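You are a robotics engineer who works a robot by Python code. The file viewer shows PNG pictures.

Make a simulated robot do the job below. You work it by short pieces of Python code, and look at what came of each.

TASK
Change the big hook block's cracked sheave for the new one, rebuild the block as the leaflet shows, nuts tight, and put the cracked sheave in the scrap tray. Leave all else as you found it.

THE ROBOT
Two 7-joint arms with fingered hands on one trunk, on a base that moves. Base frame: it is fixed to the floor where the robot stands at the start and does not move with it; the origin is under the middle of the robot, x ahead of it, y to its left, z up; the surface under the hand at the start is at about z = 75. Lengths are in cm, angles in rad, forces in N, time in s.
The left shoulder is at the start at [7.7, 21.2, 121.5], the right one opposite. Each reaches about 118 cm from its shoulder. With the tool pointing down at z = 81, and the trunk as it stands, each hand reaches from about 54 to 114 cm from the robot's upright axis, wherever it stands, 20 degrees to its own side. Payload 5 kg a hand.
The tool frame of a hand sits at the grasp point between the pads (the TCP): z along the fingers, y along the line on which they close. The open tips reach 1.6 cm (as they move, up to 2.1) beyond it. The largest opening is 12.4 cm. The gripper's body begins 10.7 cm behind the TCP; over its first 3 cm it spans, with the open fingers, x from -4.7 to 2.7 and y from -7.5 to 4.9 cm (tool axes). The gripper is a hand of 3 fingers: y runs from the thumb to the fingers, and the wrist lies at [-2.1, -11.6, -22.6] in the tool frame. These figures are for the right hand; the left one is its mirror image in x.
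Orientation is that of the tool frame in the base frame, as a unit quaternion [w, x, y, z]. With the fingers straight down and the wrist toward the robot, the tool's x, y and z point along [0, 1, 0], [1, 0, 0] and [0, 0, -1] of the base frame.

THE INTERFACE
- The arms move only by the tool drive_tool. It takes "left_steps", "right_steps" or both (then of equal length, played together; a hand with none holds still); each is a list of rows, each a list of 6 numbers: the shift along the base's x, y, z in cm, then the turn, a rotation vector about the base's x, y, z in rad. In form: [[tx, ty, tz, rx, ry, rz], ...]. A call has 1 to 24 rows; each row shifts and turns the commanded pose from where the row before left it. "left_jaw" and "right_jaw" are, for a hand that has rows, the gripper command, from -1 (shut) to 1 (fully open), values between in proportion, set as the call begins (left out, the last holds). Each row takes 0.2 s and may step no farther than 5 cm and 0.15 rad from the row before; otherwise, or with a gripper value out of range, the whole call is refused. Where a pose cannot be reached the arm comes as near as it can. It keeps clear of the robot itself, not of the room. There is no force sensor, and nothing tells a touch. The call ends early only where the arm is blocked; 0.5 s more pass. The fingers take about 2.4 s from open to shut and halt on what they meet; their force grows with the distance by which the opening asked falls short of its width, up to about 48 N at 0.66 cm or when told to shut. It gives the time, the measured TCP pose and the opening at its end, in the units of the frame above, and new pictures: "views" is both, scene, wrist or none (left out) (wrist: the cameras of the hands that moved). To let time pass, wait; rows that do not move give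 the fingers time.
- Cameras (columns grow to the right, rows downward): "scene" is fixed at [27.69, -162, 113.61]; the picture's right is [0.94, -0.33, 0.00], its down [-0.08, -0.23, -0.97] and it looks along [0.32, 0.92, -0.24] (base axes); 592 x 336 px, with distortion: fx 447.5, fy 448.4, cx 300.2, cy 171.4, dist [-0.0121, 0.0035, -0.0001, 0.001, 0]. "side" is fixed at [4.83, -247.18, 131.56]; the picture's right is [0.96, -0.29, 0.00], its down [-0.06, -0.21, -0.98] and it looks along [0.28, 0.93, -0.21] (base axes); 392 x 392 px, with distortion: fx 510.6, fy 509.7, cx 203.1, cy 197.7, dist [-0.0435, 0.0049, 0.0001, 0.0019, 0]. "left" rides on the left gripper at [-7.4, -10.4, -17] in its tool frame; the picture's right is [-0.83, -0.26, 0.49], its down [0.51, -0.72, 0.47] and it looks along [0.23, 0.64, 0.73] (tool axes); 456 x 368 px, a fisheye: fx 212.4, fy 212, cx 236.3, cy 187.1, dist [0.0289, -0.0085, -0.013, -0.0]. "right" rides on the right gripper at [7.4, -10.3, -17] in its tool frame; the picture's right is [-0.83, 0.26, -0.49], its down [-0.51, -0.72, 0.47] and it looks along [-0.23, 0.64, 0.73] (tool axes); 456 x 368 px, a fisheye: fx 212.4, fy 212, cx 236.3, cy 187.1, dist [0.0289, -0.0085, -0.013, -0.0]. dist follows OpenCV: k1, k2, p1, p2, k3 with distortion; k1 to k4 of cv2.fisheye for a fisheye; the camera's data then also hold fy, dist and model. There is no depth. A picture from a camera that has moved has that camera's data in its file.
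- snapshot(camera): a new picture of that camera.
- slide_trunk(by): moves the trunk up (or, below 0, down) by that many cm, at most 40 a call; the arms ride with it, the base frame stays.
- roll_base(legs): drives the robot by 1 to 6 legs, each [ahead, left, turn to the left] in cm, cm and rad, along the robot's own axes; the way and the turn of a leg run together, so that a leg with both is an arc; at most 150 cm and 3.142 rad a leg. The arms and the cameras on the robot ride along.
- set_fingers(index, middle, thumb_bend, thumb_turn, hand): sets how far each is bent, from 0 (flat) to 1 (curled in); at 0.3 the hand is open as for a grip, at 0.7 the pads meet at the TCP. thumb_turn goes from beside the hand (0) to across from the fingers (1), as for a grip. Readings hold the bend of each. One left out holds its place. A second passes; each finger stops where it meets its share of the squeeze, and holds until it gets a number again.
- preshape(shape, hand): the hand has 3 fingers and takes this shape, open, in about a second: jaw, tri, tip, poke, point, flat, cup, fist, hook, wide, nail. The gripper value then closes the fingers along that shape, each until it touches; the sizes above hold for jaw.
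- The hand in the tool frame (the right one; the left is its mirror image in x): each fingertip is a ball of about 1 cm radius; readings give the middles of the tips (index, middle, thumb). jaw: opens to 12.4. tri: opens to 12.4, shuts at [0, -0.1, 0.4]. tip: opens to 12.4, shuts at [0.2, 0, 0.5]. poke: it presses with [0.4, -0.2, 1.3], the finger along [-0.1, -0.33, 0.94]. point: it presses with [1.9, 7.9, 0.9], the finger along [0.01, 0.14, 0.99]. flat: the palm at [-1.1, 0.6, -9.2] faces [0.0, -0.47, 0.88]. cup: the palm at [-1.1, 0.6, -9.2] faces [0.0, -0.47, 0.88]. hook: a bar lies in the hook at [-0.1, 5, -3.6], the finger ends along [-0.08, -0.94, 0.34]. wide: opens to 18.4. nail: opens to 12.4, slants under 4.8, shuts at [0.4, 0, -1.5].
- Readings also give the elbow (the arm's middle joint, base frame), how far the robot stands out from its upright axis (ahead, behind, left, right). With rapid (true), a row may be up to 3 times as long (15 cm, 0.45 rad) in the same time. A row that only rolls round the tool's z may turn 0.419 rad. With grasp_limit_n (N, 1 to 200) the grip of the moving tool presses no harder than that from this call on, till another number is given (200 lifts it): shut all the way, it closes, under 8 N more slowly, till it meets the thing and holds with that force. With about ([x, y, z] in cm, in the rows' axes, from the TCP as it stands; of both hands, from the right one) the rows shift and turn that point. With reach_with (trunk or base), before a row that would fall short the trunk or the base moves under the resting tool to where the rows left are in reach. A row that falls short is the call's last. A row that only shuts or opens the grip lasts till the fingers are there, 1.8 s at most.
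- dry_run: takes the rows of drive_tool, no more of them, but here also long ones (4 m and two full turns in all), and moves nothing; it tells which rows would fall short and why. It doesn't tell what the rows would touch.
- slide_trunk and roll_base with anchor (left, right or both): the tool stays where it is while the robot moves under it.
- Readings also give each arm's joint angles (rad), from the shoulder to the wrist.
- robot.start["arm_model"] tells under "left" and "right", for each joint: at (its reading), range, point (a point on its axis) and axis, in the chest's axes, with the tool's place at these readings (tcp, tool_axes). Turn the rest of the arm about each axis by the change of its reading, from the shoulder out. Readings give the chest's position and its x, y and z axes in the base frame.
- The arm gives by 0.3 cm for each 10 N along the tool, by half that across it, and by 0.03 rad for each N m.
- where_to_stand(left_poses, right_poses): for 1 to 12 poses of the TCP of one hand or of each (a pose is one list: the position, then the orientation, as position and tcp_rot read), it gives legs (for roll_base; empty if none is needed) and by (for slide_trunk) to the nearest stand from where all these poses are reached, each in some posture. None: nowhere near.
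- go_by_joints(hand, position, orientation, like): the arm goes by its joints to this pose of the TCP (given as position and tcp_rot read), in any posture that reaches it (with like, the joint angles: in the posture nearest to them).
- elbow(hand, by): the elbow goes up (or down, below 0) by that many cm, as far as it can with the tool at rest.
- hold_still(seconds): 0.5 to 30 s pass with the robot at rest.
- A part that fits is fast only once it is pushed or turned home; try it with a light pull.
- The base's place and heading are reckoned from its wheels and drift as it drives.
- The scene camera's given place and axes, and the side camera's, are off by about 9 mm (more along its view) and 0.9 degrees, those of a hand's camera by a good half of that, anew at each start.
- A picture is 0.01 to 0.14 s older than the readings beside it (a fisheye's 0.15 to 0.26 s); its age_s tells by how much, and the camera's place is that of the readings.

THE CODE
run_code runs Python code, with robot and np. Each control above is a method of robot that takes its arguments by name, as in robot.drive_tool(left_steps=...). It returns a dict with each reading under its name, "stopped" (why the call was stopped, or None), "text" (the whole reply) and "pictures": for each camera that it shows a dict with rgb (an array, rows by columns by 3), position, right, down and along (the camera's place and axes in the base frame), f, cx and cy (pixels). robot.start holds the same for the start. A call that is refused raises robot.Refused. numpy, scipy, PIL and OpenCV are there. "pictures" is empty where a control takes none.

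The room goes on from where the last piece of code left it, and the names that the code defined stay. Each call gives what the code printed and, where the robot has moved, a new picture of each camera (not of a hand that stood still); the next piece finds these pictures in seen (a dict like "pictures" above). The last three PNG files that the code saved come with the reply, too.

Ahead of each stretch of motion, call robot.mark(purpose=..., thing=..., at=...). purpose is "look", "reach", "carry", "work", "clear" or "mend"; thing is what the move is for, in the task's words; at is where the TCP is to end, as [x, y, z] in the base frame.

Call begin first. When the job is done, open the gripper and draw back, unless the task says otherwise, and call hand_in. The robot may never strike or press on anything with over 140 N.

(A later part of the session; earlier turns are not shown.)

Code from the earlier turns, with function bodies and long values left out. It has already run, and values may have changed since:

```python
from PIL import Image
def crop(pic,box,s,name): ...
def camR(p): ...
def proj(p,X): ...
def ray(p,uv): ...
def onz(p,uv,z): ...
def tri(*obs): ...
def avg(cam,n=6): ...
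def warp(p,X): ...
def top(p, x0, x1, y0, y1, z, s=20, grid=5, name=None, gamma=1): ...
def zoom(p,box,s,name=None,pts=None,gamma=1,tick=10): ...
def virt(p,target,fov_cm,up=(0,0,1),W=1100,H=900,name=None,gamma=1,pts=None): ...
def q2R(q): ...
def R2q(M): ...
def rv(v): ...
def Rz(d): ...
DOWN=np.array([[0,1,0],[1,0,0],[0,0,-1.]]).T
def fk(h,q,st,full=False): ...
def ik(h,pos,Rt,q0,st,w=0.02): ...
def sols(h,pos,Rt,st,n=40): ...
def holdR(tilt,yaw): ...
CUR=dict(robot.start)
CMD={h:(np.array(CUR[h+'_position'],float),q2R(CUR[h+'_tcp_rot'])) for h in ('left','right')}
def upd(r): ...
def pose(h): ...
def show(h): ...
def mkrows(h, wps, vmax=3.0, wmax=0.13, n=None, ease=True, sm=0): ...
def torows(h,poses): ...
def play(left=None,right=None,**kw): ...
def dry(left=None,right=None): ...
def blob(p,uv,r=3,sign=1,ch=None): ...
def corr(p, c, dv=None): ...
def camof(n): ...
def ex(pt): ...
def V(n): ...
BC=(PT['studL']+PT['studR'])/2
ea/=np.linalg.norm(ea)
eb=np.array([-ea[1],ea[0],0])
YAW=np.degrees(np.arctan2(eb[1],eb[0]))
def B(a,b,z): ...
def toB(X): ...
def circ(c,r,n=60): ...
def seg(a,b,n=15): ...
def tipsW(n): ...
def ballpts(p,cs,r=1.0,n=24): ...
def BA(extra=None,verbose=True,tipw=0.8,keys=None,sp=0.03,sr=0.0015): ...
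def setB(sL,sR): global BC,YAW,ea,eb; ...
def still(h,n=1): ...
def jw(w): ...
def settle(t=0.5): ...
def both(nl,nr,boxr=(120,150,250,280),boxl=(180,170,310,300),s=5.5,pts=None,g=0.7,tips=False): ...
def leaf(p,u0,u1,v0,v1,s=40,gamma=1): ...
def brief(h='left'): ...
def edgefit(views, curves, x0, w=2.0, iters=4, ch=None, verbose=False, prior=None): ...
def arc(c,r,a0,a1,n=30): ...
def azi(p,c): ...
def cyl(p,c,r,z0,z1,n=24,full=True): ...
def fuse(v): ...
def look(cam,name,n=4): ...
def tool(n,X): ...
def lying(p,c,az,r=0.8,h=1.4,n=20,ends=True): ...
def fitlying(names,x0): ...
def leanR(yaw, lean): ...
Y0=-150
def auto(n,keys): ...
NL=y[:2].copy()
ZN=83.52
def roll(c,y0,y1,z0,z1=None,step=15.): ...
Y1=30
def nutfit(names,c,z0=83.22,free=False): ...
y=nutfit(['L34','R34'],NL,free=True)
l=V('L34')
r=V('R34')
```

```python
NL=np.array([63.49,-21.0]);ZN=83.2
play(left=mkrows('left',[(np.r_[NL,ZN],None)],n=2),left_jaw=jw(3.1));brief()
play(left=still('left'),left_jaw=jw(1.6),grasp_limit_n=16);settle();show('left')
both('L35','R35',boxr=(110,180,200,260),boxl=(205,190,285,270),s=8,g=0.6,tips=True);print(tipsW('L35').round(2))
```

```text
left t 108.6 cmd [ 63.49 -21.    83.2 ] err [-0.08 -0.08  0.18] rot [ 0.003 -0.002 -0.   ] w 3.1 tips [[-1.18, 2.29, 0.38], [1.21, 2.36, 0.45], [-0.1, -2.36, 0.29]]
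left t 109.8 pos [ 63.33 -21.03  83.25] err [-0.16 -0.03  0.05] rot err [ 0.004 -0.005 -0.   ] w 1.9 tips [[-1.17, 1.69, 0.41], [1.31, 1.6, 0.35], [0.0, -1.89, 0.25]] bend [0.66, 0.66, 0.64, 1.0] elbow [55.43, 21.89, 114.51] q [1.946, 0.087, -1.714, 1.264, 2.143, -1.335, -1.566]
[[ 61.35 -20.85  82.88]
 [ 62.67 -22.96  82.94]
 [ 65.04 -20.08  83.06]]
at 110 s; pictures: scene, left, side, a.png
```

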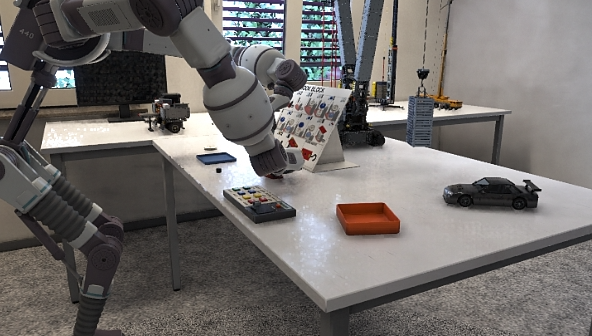

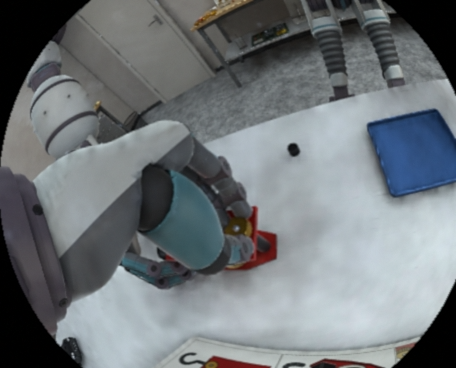

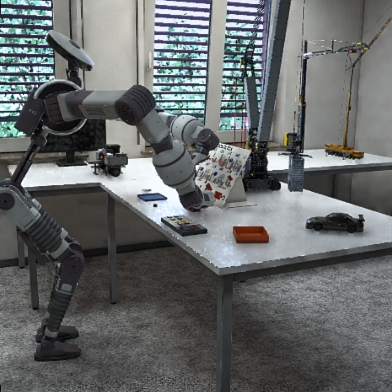

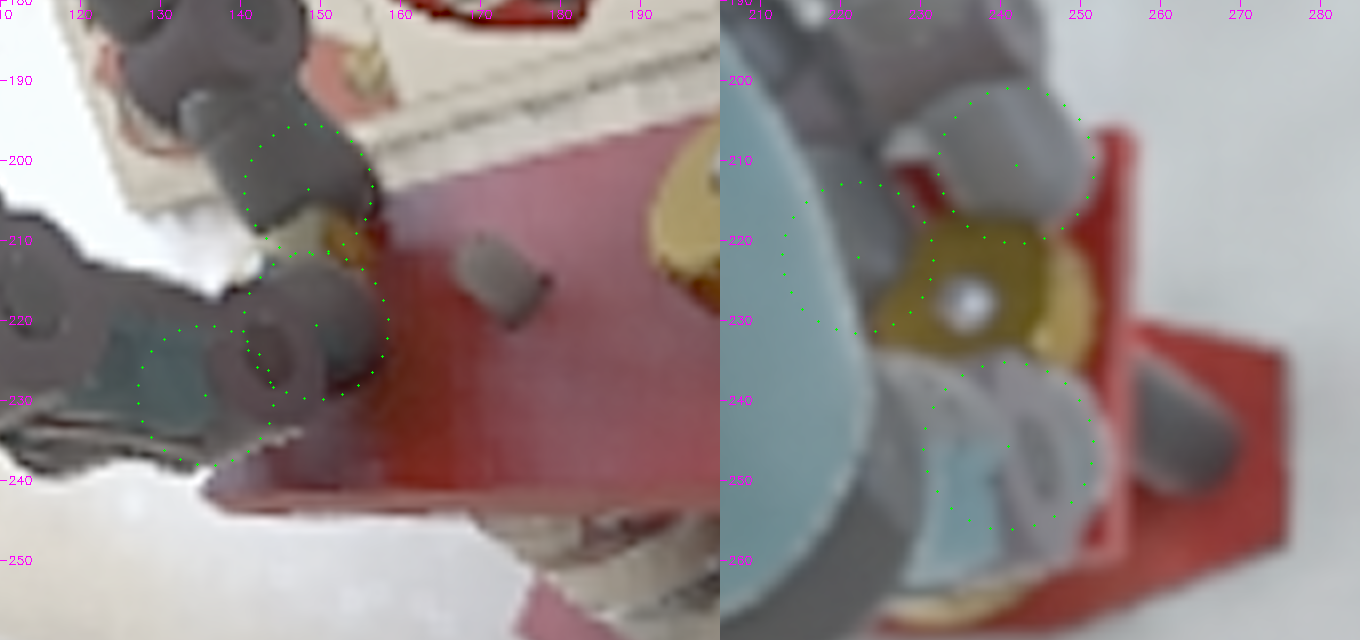

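```python
robot.mark(purpose='work',thing='left nut (unscrew)',at=[63.5,-21,83.2])
ZN=83.15
play(left=[(np.r_[NL,ZN],Rz(Y0+4)@DOWN)]+roll(NL,Y0+4,-60,ZN));brief();brief('right')
ok=CUR['left_position'][2]-ZN<0.4
if ok: play(left=roll(NL,-60,Y1,ZN));brief();brief('right')
both('L36','R36',boxr=(110,180,200,260),boxl=(205,190,285,270),s=8,g=0.6);print(tipsW('L36').round(2))
```

```text
left t 112.1 cmd [ 63.49 -21.    83.15] err [-0.21 -0.05  0.13] rot [-0.009  0.002  0.   ] w 1.52 tips [[-1.21, 1.64, 0.41], [1.32, 1.39, 0.46], [0.02, -2.01, 0.39]]
right t 112.1 cmd [ 64.81 -30.82  78.65] err [0.01 0.12 0.01] rot [ 0.001 -0.002  0.004] w 2.62 tips [[0.79, 2.17, 0.36], [-1.61, 2.28, 0.33], [0.03, -2.16, 0.33]]
left t 114.0 cmd [ 63.49 -21.    83.15] err [ 0.01 -0.11  0.2 ] rot [-0.008 -0.007 -0.   ] w 1.15 tips [[-1.21, 1.58, 0.55], [1.32, 1.52, 0.51], [0.13, -2.03, 0.42]]
right t 114.0 cmd [ 64.81 -30.82  78.65] err [0.06 0.15 0.01] rot [-0.001 -0.003 -0.002] w 2.6 tips [[0.79, 2.17, 0.36], [-1.61, 2.28, 0.33], [0.03, -2.16, 0.33]]
[[ 65.5  -21.37  82.82]
 [ 64.18 -19.21  82.83]
 [ 61.7  -22.01  82.94]]
at 114 s; pictures: scene, left, side, a.png
```

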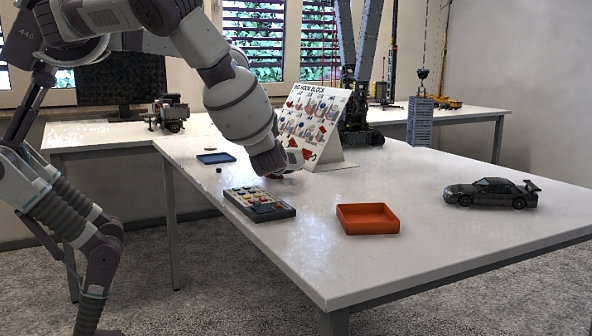

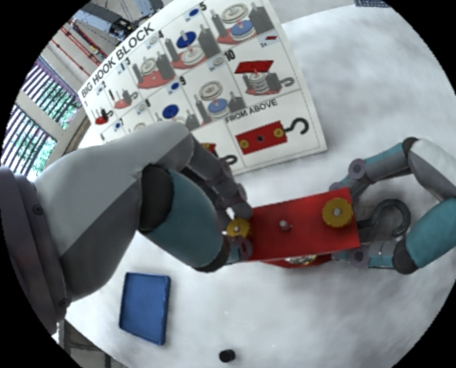

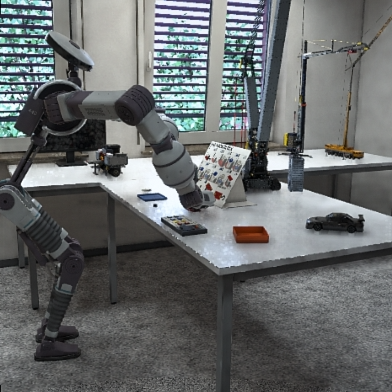

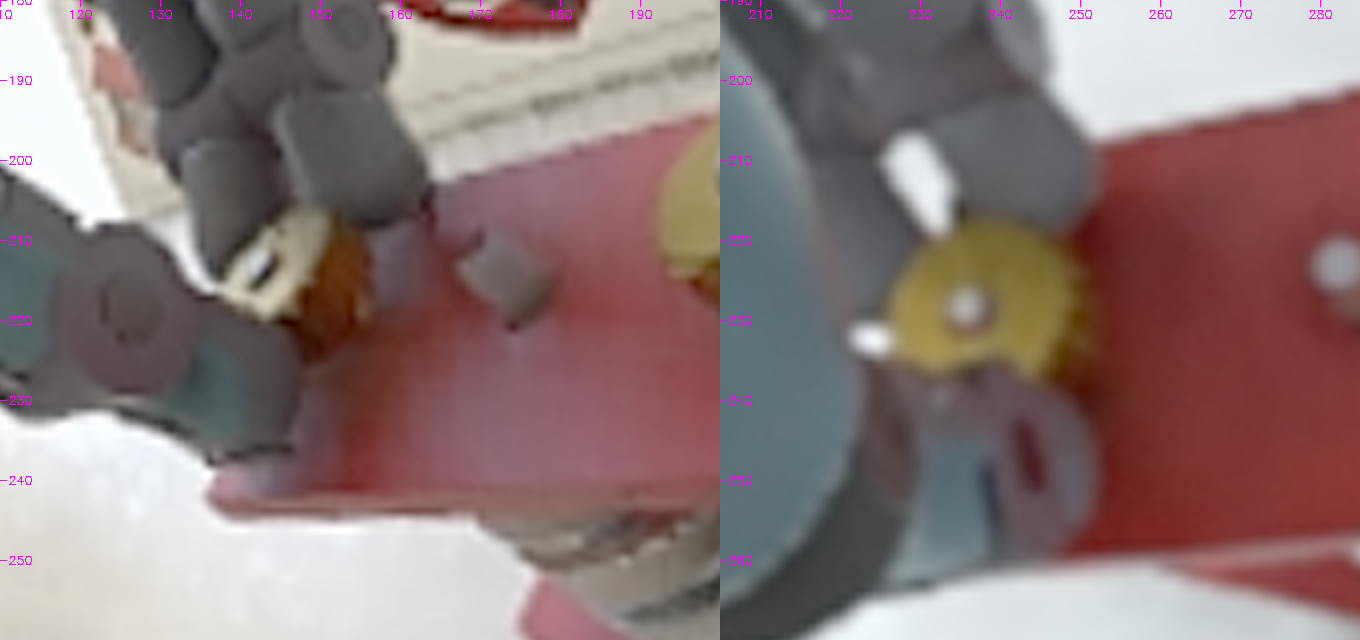

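```python
def openback(c,z,yfrom,yto,w=3.3,up=0.25):
    play(left=[(np.r_[c,z+up],CMD['left'][1])]*2,left_jaw=jw(w),grasp_limit_n=16)
    play(left=roll(c,yfrom,yto,z+up,step=23))
def gripturn(c,z,y0,y1,w=1.6,f=16,step=15,wait=3):
    play(left=[(np.r_[c,z],CMD['left'][1])]*wait,left_jaw=jw(w),grasp_limit_n=f);brief()
    play(left=roll(c,y0,y1,z,step=step));brief()
openback(NL,ZN,Y1,Y0);look('right','R37');look('left','L37')
gripturn(NL,ZN,Y0,Y1,wait=5)
play(left=[(np.r_[NL,ZN+0.25],CMD['left'][1])]*2,left_jaw=jw(3.3));settle();look('right','R38');look('left','L38')
Image.fromarray(np.vstack([np.hstack([zoom(V(n),(130,195,182,235),9,gamma=0.6) for n in('R34','R37','R38')]),np.hstack([zoom(V(n),(215,210,267,250),9,gamma=0.6) for n in('L34','L37','L38')])])).save('a.png')
```

```text
left t 119.4 cmd [ 63.49 -21.    83.15] err [ 0.33 -0.01  0.09] rot [-0.009  0.001  0.007] w 1.55 tips [[-1.07, 1.27, 0.32], [1.14, 1.57, 0.42], [-0.05, -1.56, 0.29]]
left t 122.5 cmd [ 63.49 -21.    83.15] err [-0.08 -0.04  0.28] rot [-0.002  0.004 -0.004] w 1.64 tips [[-1.21, 1.68, 0.49], [1.18, 1.73, 0.53], [-0.05, -1.89, 0.45]]
at 124 s; pictures: scene, left, side, a.png
```

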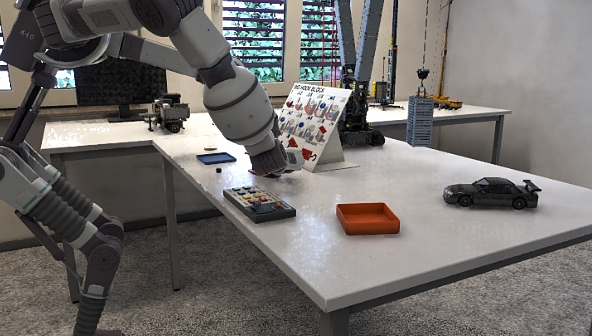

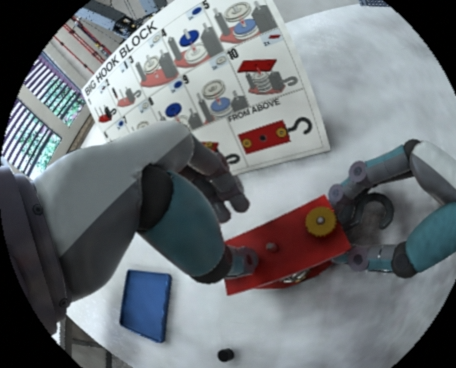

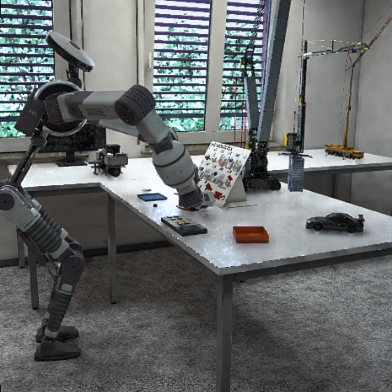

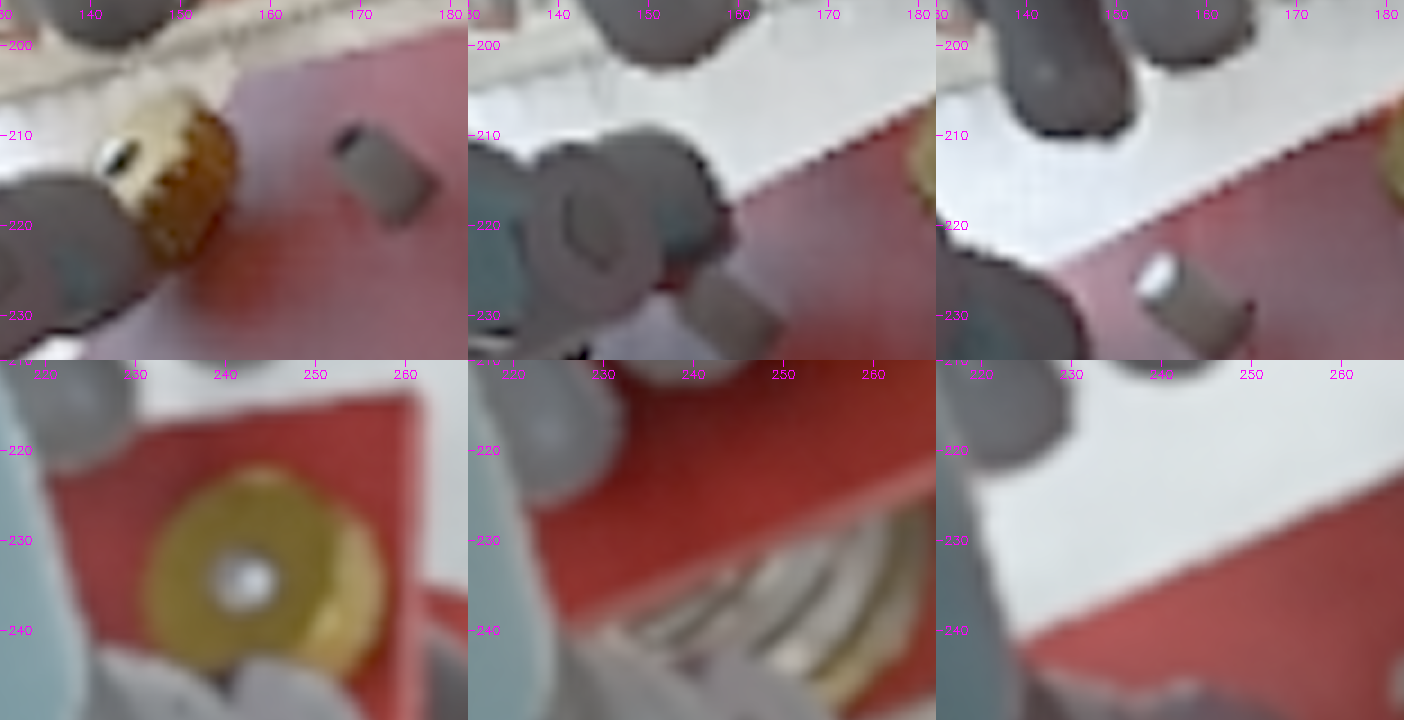

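```python
show('right');show('left')
zoom(V('R38'),(80,150,300,320),5.5,'a.png',gamma=0.7)
zoom(V('L38'),(190,140,440,320),5.2,'b.png',gamma=0.7,pts=ballpts(V('L38'),tipsW('R38')))
Image.fromarray(np.hstack([zoom(V('R37'),(80,160,260,320),4,gamma=0.7),zoom(V('L37'),(130,150,310,310),4,gamma=0.7)])).save('c.png')
```

```text
right t 123.9 pos [ 64.79 -30.64  78.57] err [-0.02  0.18 -0.08] rot err [-0.002 -0.001  0.005] w 2.41 tips [[0.9, 2.33, 0.48], [-1.7, 2.05, 0.46], [-0.03, -2.13, 0.28]] bend [0.62, 0.63, 0.63, 1.0] elbow [32.89, -61.84, 123.66] q [-0.82, 2.1, 0.382, 1.658, 0.873, 0.723, 1.702]
left t 123.9 pos [ 63.4  -21.06  83.46] err [-0.09 -0.06  0.06] rot err [ 0.001 -0.003 -0.002] w 3.63 tips [[-1.17, 2.6, 0.49], [1.21, 2.6, 0.52], [0.04, -3.08, 0.3]] bend [0.59, 0.59, 0.57, 1.0] elbow [53.58, 19.31, 106.29] q [1.773, 0.037, -1.583, 1.709, 0.707, -1.946, 2.08]
at 124 s; pictures: a.png, b.png, c.png
```

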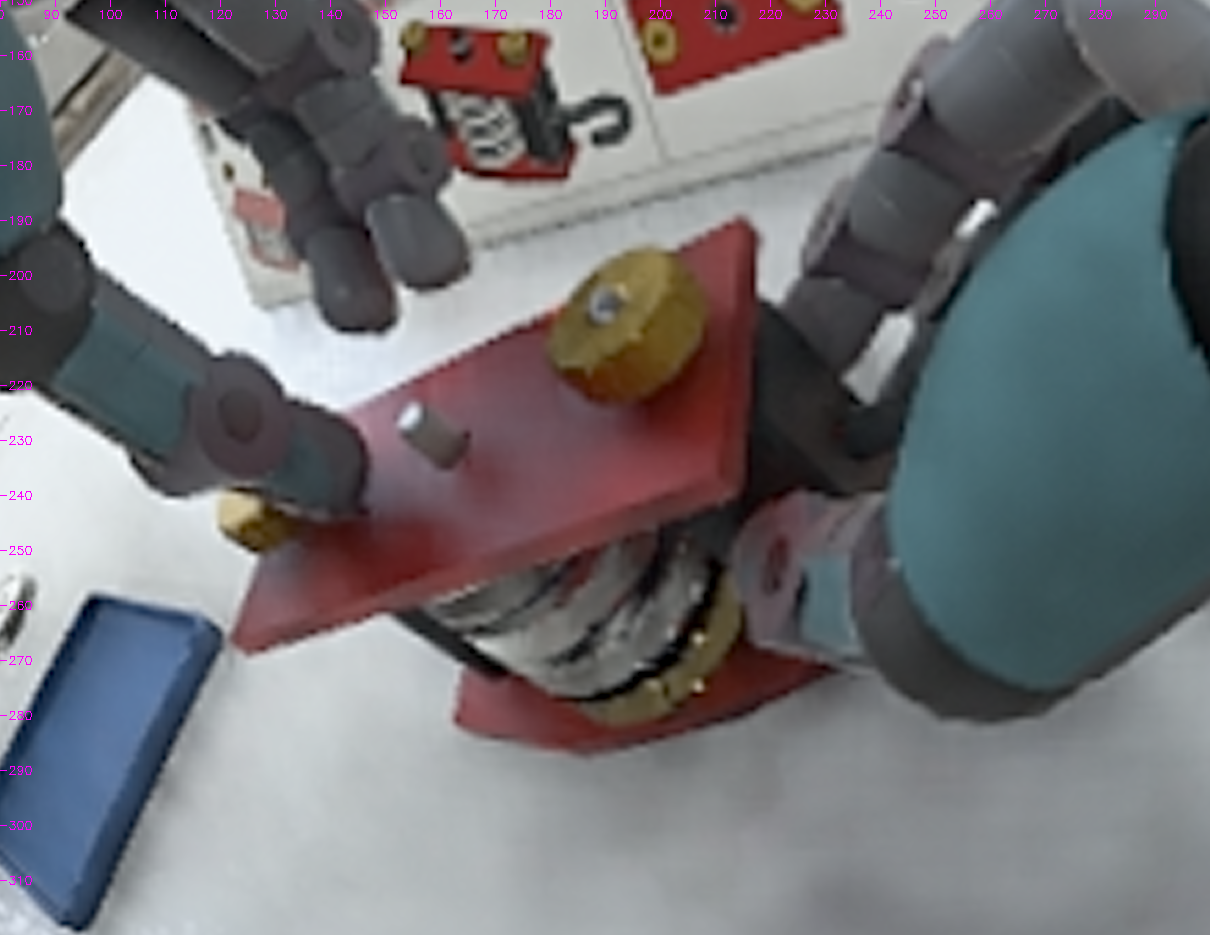

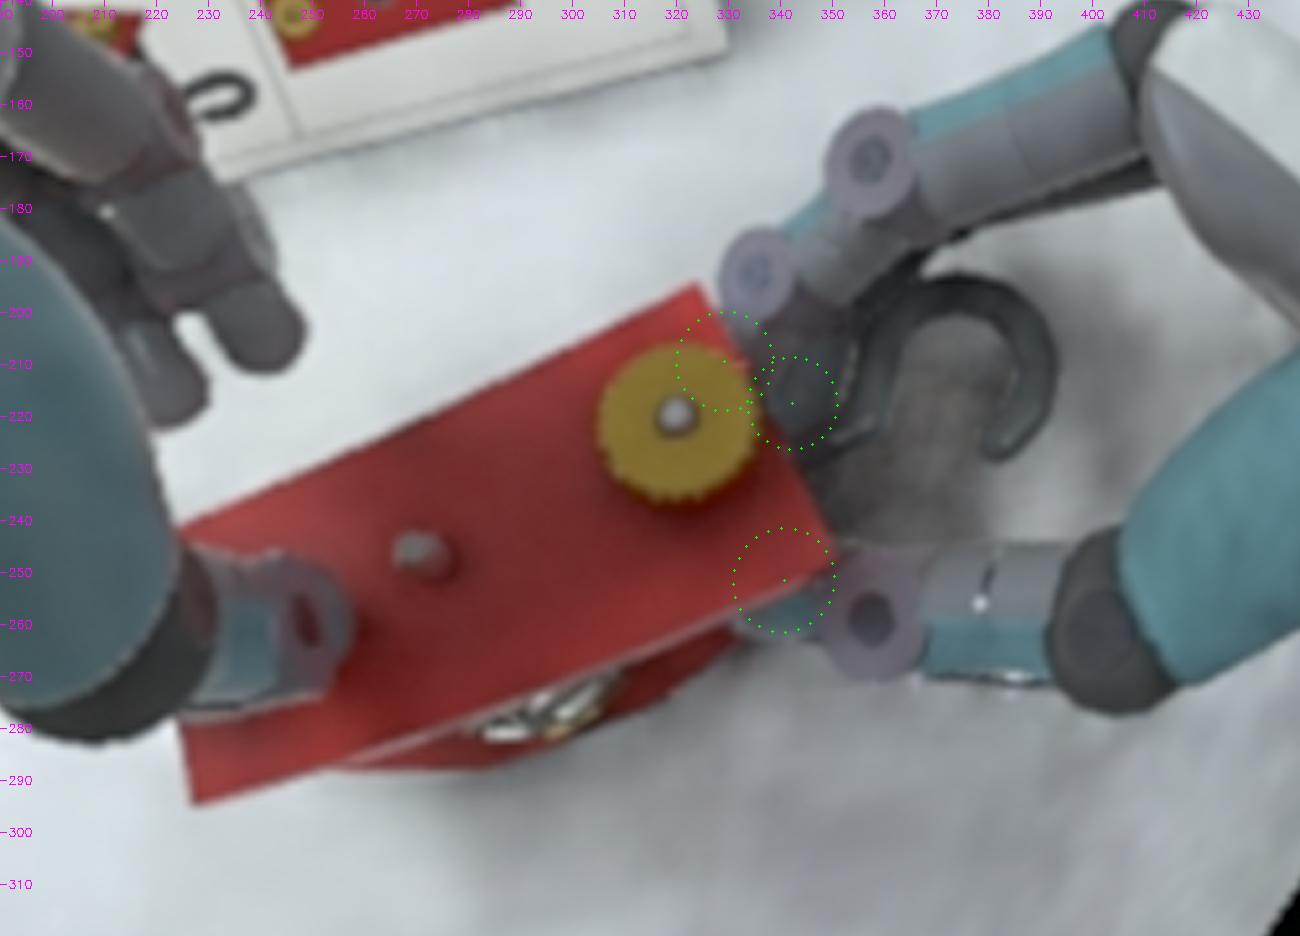

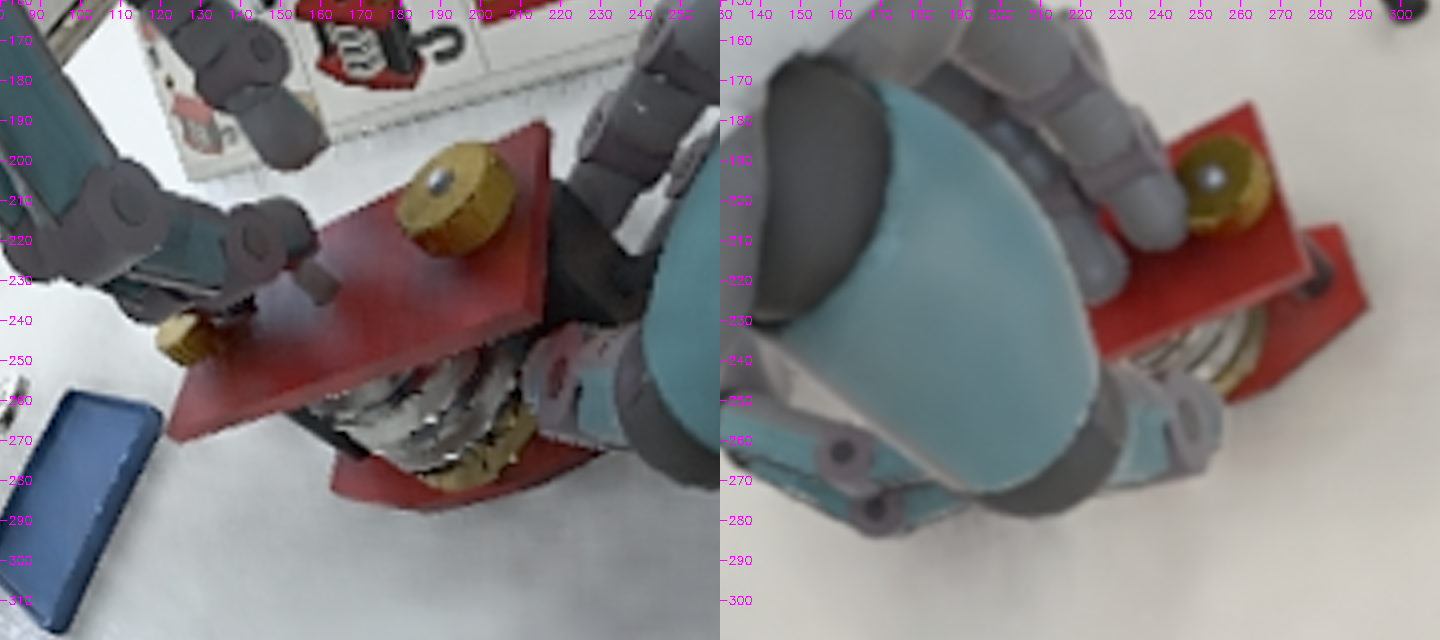

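```python
robot.mark(purpose='mend',thing='big hook block (grip anew and set it straight)',at=[63.5,-21,87])
play(left=mkrows('left',[(np.r_[NL,87.5],Rz(8)@DOWN)],n=4));settle()
look('left','L39');look('right','R39')
l=V('L39');r=V('R39')
def blockcurves(x,p,parts='psn',zp=81.74,zl=83.19,zr=83.19):
    c,s=np.cos(x[2]),np.sin(x[2]);e_b=np.array([c,s,0]);e_a=np.array([s,-c,0]);o=np.array([x[0],x[1],0])
    W=lambda a,b,z:o+a*e_a+b*e_b+np.array([0,0,z])
    out=[]
    if 'p' in parts:
        out+=[seg(W(-5.8,2.85,zp),W(5.8,2.85,zp),30),seg(W(-5.8,-2.85,zp),W(5.8,-2.85,zp),30),seg(W(6.2,-2.6,zp),W(6.2,2.6,zp),14),seg(W(-6.2,-2.6,zp),W(-6.2,2.6,zp),14)]
    if 's' in parts: out+=cyl(p,W(-0.1,0,0),0.33,zp,82.85,n=8)
    if 'n' in parts or 'l' in parts: out+=cyl(p,W(-4.8,0,0),1.28,zl-0.92,zl)
    if 'n' in parts or 'r' in parts: out+=cyl(p,W(4.8,0,0),1.28,zr-0.92,zr)
    return out
sR=onz(r,(189.8,205),83.27);sb=onz(r,(155,225.7),82.85);print(sR,sb)
d=sR-sb;yaw0=np.arctan2(d[0],-d[1]);c0=sR[:2]-4.8*d[:2]/np.linalg.norm(d[:2]);print(c0,np.degrees(yaw0))
xb=edgefit([l,r],blockcurves,[c0[0],c0[1],yaw0],w=3,iters=6,verbose=True);print(xb.round(2),np.degrees(xb[2]))
a=zoom(r,(100,170,250,290),5,gamma=0.7,pts=np.vstack(blockcurves(xb,r)));b=zoom(l,(210,180,360,300),5,gamma=0.7,pts=np.vstack(blockcurves(xb,l)))
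Image.fromarray(np.hstack([a,b])).save('a.png')
```

```text
[ 64.35297543 -29.25267178  83.27      ] [ 62.13723511 -24.78925828  82.85      ]
[ 62.21866272 -24.95328703] 26.40085091527967
med res 0.36 n 457
[ 62.34 -24.73   0.43] 24.62248091304805
at 126 s; pictures: scene, left, side, a.png
```

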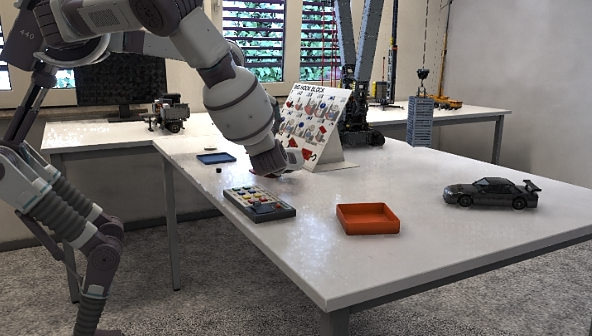

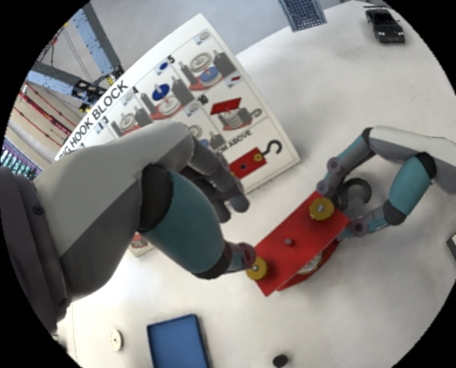

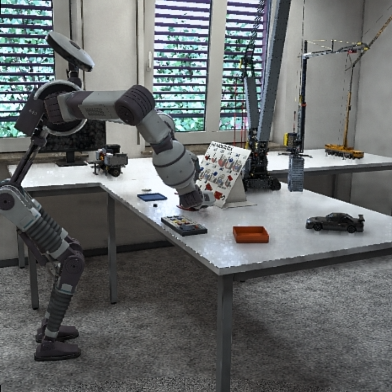

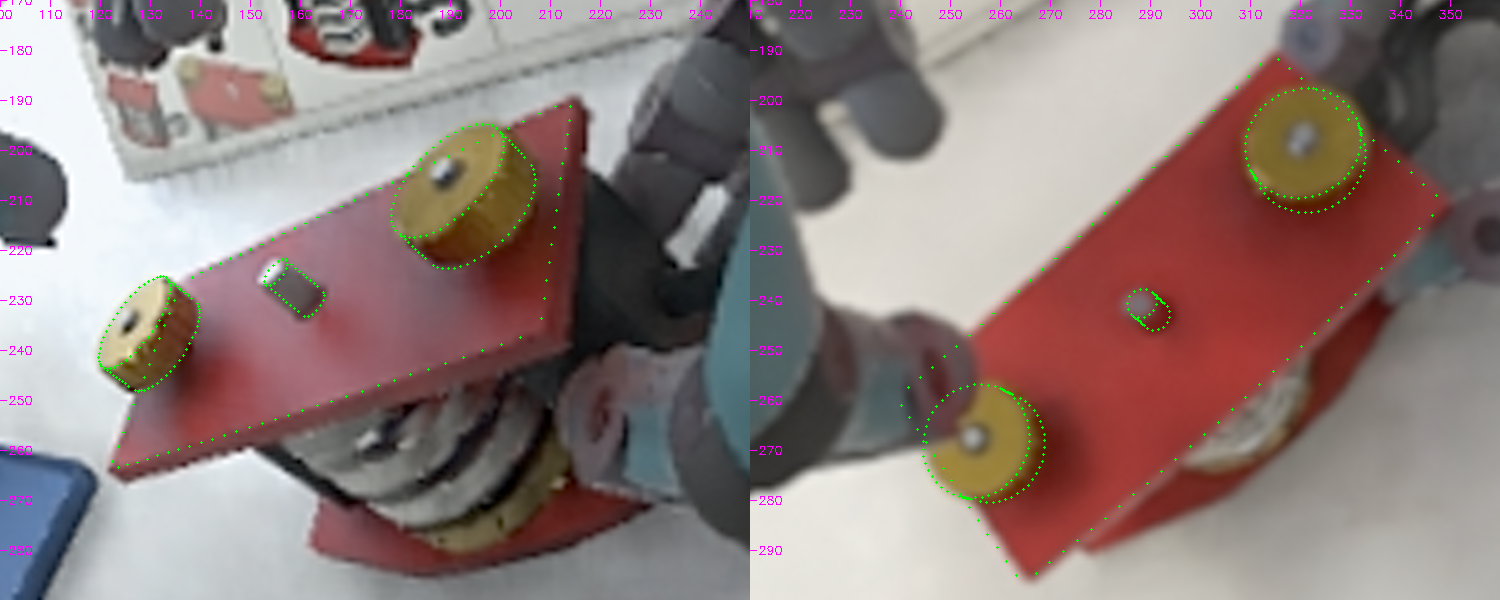

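```python
def fitblock(names,x0,z0=(83.19,83.19),w=2,parts='psn',verbose=False):
    x=edgefit([V(n) for n in names],lambda x,p:blockcurves(x,p,parts,zl=x[3],zr=x[4]),list(x0[:3])+list(z0),w=w,iters=5,verbose=verbose,prior=lambda x:[(x[3]-z0[0])*0.1,(x[4]-z0[1])*0.1])
    print(names,'block',x[:2].round(2),'yaw %.2f'%np.degrees(x[2]),'nut tops',x[3:].round(2));return x
fitblock(['R22'],[64.1,-25.75,np.radians(8.4)]);fitblock(['R39'],xb);xb=fitblock(['R39','L39'],xb)
def setBx(x):
    global BC,ea,eb,YAW
    BC=np.array([x[0],x[1],83.27]);eb=np.array([np.cos(x[2]),np.sin(x[2]),0]);ea=np.array([eb[1],-eb[0],0]);YAW=np.degrees(x[2])
setBx(xb)
H1=(B(4.95,0.05,78.65),holdR(27,YAW))
robot.mark(purpose='mend',thing='big hook block (grip anew and set it straight)',at=H1[0].round(1).tolist())
play(right=still('right',3),right_jaw=jw(4.4));brief('right')
play(right=mkrows('right',[H1],n=4));brief('right')
play(right=still('right'),right_jaw=-1,grasp_limit_n=40);settle();show('right')
look('left','L40');look('right','R40');xb=fitblock(['R40','L40'],xb);setBx(xb);print([toB(t) for t in tipsW('R40')])
l=V('L40');r=V('R40')
Image.fromarray(np.hstack([zoom(r,(120,170,270,290),5,gamma=0.7),zoom(l,(230,160,380,280),5,gamma=0.7)])).save('a.png')
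```

```text
['R22'] block [ 64.09 -25.61] yaw 8.08 nut tops [83.19 83.17]
['R39'] block [ 62.34 -24.77] yaw 24.77 nut tops [83.25 83.19]
['R39', 'L39'] block [ 62.33 -24.78] yaw 24.89 nut tops [83.25 83.19]
right t 127.5 cmd [ 64.81 -30.82  78.65] err [ 0.01  0.09 -0.03] rot [-0.003 -0.001  0.003] w 4.25 tips [[0.93, 3.27, 0.47], [-1.62, 3.13, 0.53], [-0.02, -3.25, 0.4]]
right t 128.8 cmd [ 64.46 -29.25  78.65] err [-0.03 -0.05 -0.12] rot [ 0.001 -0.001 -0.002] w 4.25 tips [[0.93, 3.27, 0.47], [-1.62, 3.13, 0.53], [-0.02, -3.25, 0.4]]
right t 131.2 pos [ 64.42 -29.27  78.56] err [-0.04 -0.02 -0.09] rot err [-0.     0.002 -0.002] w 2.15 tips [[1.0, 1.95, 0.53], [-1.5, 1.97, 0.52], [0.11, -2.38, 0.38]] bend [0.64, 0.63, 0.61, 1.0] elbow [39.02, -57.04, 124.27] q [-0.85, 2.267, 0.332, 1.499, 0.705, 0.962, 1.822]
['R40', 'L40'] block [ 62.24 -24.88] yaw 25.30 nut tops [83.28 83.22]
[array([ 3.98,  2.13, 79.22]), array([ 5.12,  2.14, 77.  ]), array([ 4.47, -2.2 , 78.51])]
at 131 s; pictures: scene, right, side, a.png
```

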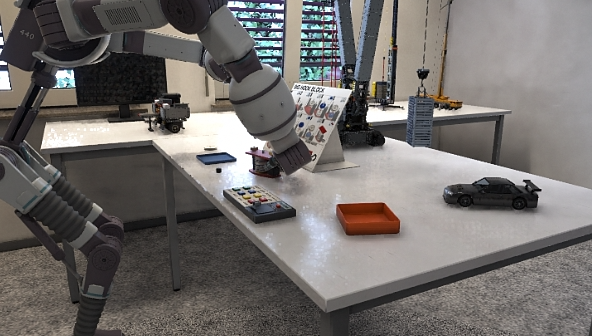

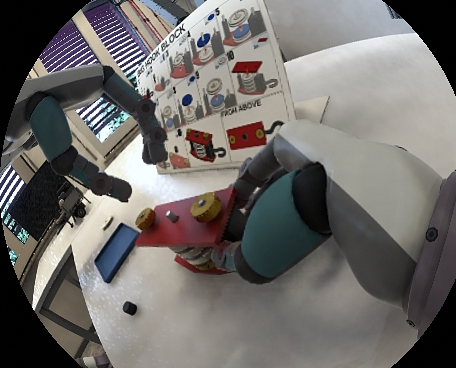

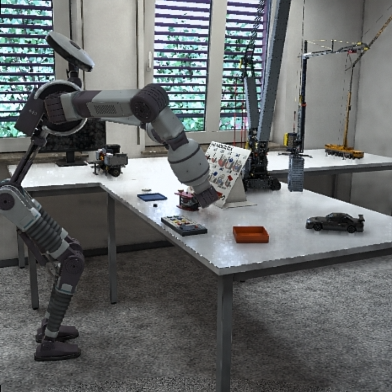

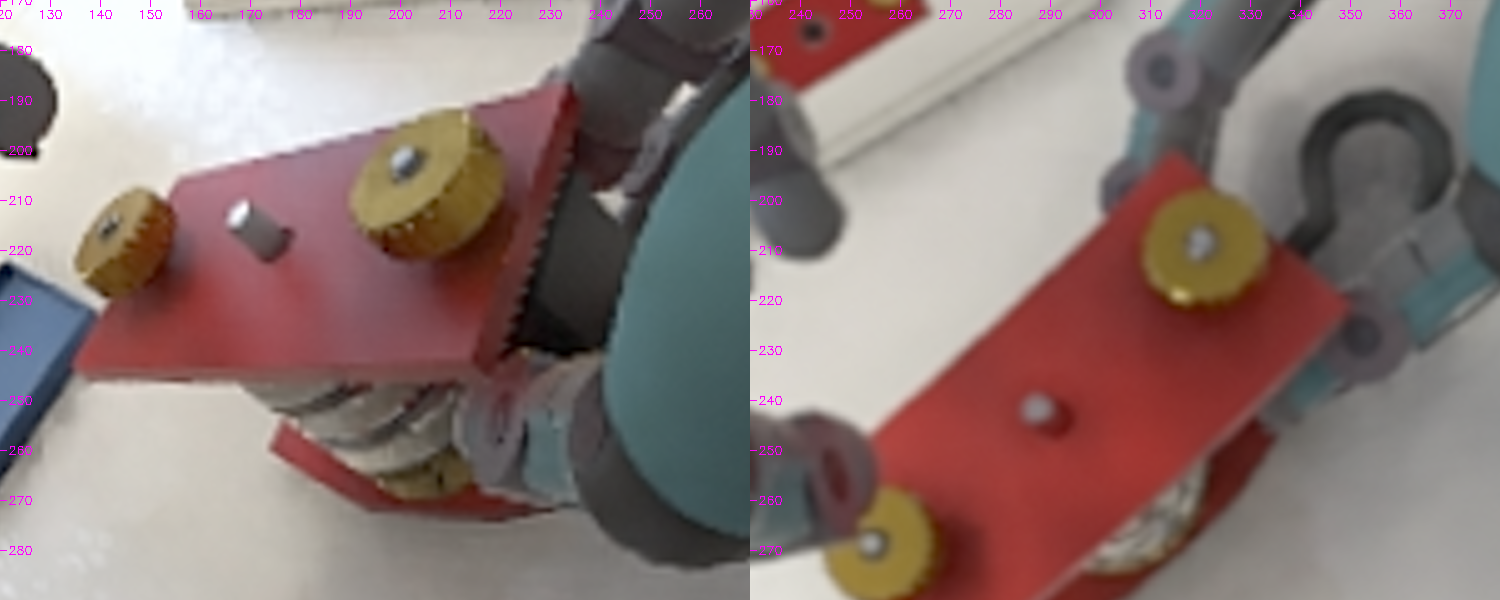

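```python
NL=B(-4.8,0,0)[:2];print(NL)
robot.mark(purpose='reach',thing='left nut',at=[float(NL[0]),float(NL[1]),83.2])
play(left=mkrows('left',[(np.r_[NL,86.0],Rz(-20)@DOWN)],n=4)+roll(NL,-20,-150,86.0,step=20),left_jaw=jw(3.3));settle();show('left')
look('left','L41');look('right','R41');xb=fitblock(['R41','L41'],xb,z0=xb[3:],parts='psl');setBx(xb);y=nutfit(['L41'],B(-4.8,0,0),free=False);print(y,B(-4.8,0,0))
```

```text
[ 60.18467215 -20.54370401]
Traceback (most recent call last):
  File "code72", line 4, in <module>
    play(left=mkrows('left',[(np.r_[NL,86.0],Rz(-20)@DOWN)],n=4)+roll(NL,-20,-150,86.0,step=20),left_jaw=jw(3.3));settle();show('left')
    ~~~~^^^^^^^^^^^^^^^^^^^^^^^^^^^^^^^^^^^^^^^^^^^^^^^^^^^^^^^^^^^^^^^^^^^^^^^^^^^^^^^^^^^^^^^^^^^^^^^^^^^^^^^^^
  File "code8", line 53, in play
    r=upd(robot.drive_tool(**a,**kw))
          ~~~~~~~~~~~~~~~~^^^^^^^^^^
Refused: row 2 steps farther than a row can; nothing moved
at 131 s; pictures: scene, side
```

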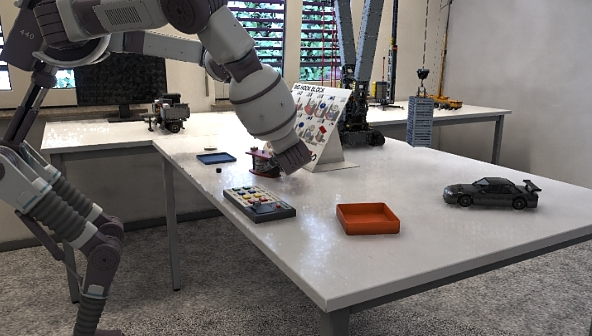

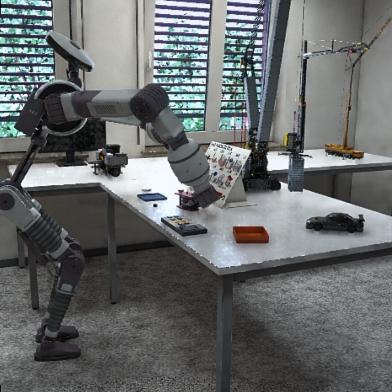

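```python
play(left=mkrows('left',[(np.r_[NL,86.0],Rz(-12)@DOWN)],n=4)+roll(NL,-12,-150,86.0,step=20),left_jaw=jw(3.3));settle();show('left')
look('left','L41');look('right','R41');xb=fitblock(['R41','L41'],xb,z0=xb[3:],parts='psl');setBx(xb);y=nutfit(['L41'],B(-4.8,0,0),free=False);print(y,B(-4.8,0,0))
NL=B(-4.8,0,0)[:2];ZN=83.2
play(left=mkrows('left',[(np.r_[NL,ZN],None)],n=4));brief()
play(left=still('left'),left_jaw=jw(1.6),grasp_limit_n=16);brief()
both('L42','R42',boxr=(110,180,200,260),boxl=(205,190,285,270),s=8,g=0.6);print(tipsW('L42').round(2))
```

```text
left t 135.1 pos [ 60.25 -20.6   85.92] err [ 0.07 -0.06 -0.08] rot err [-0.002  0.004 -0.002] w 3.2 tips [[-1.17, 2.6, 0.49], [1.21, 2.6, 0.52], [-0.04, -2.66, 0.37]] bend [0.59, 0.59, 0.6, 1.0] elbow [54.63, 24.34, 110.43] q [1.861, 0.14, -1.534, 1.396, 1.995, -1.421, -1.424]
['R41', 'L41'] block [ 62.47 -24.82] yaw 23.76 nut tops [83.21 83.22]
med res 0.22 n 67
[ 60.55980642 -20.44437434  83.15040015] [ 60.5338248  -20.42564052   0.        ]
left t 136.3 cmd [ 60.53 -20.43  83.2 ] err [-0.07 -0.19  0.12] rot [-0.003  0.002 -0.002] w 3.21 tips [[-1.17, 2.6, 0.49], [1.21, 2.6, 0.52], [-0.04, -2.66, 0.37]]
left t 137.0 cmd [ 60.53 -20.43  83.2 ] err [ 0.05 -0.14  0.25] rot [-0.003 -0.001 -0.002] w 2.54 tips [[-1.25, 2.32, 0.49], [1.21, 2.06, 0.49], [-0.03, -2.45, 0.43]]
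[[ 57.96 -20.56  82.93]
 [ 59.42 -22.56  82.93]
 [ 62.71 -19.24  82.99]]
at 137 s; pictures: scene, left, side, a.png
```

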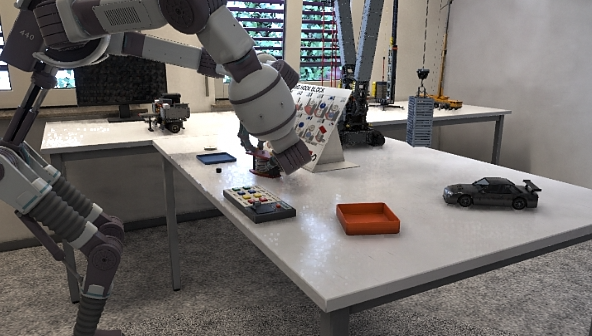

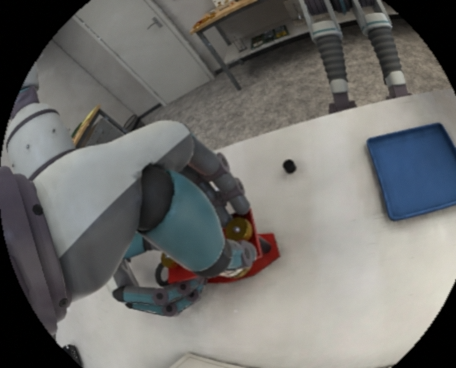

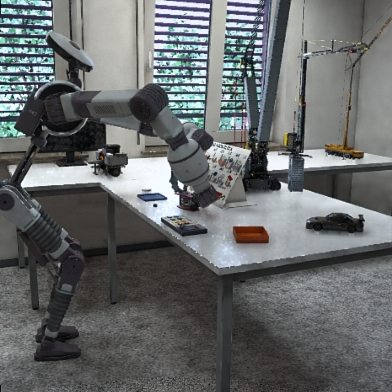

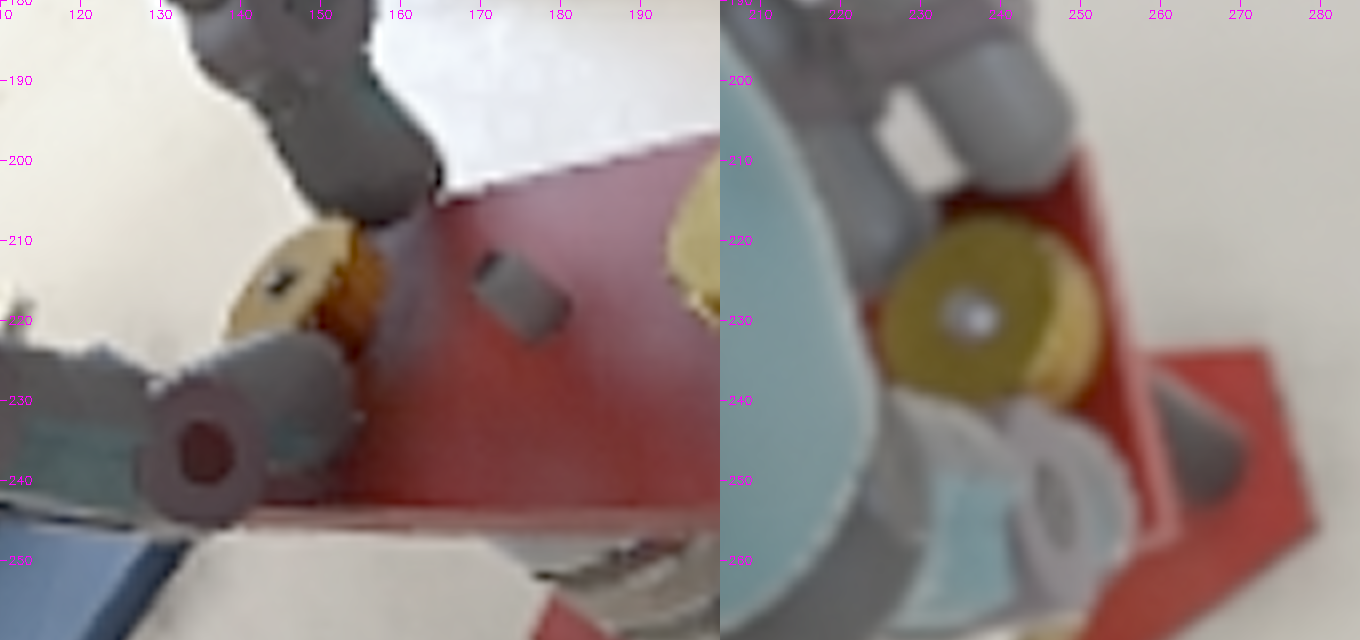

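```python
robot.mark(purpose='work',thing='left nut (unscrew)',at=[60.5,-20.4,83.2])
play(left=still('left',3));brief()
play(left=roll(NL,-150,30,ZN));brief();brief('right')
play(left=still('left',1)+[(np.r_[NL,83.6],CMD['left'][1])],left_jaw=jw(3.3))
play(left=mkrows('left',[(np.r_[NL,86.0],None)],n=2));settle()
look('left','L43');look('right','R43');xb=fitblock(['R43','L43'],xb,z0=xb[3:]);fitblock(['R43'],xb,z0=xb[3:]);setBx(xb);print([toB(t) for t in tipsW('R43')]);brief('right')
l=V('L43');r=V('R43')
Image.fromarray(np.hstack([zoom(r,(120,170,270,290),5,gamma=0.7),zoom(l,(220,170,370,290),5,gamma=0.7)])).save('a.png')
Image.fromarray(np.hstack([zoom(V(n),(130,200,165,235),14,gamma=0.7) for n in('R22','R40','R43')])).save('b.png')
```

```text
left t 138.2 cmd [ 60.53 -20.43  83.2 ] err [-0.09 -0.17  0.05] rot [-0.003 -0.001 -0.002] w 1.95 tips [[-1.15, 1.81, 0.43], [1.18, 1.6, 0.21], [-0.14, -1.53, 0.23]]
left t 141.4 cmd [ 60.53 -20.43  83.2 ] err [-0.11  0.12  0.17] rot [-0.003 -0.005 -0.007] w 1.56 tips [[-1.35, 1.79, 0.4], [1.29, 1.67, 0.58], [0.61, -1.99, 0.27]]
right t 141.4 cmd [ 64.46 -29.25  78.65] err [ 0.21 -0.21 -0.02] rot [-0.005  0.01   0.001] w 2.09 tips [[1.09, 1.87, 0.39], [-1.5, 2.04, 0.48], [-0.09, -2.44, 0.38]]
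['R43', 'L43'] block [ 62.37 -24.95] yaw 25.51 nut tops [83.32 83.25]
['R43'] block [ 62.39 -24.89] yaw 25.46 nut tops [83.31 83.23]
[array([ 3.93,  2.19, 79.39]), array([ 5.05,  2.26, 77.  ]), array([ 4.48, -2.07, 78.59])]
right t 144.4 cmd [ 64.46 -29.25  78.65] err [0.3  0.09 0.04] rot [0.001 0.    0.002] w 2.07 tips [[1.05, 1.91, 0.47], [-1.59, 1.99, 0.55], [0.06, -2.35, 0.3]]
at 144 s; pictures: scene, left, side, a.png, b.png
```

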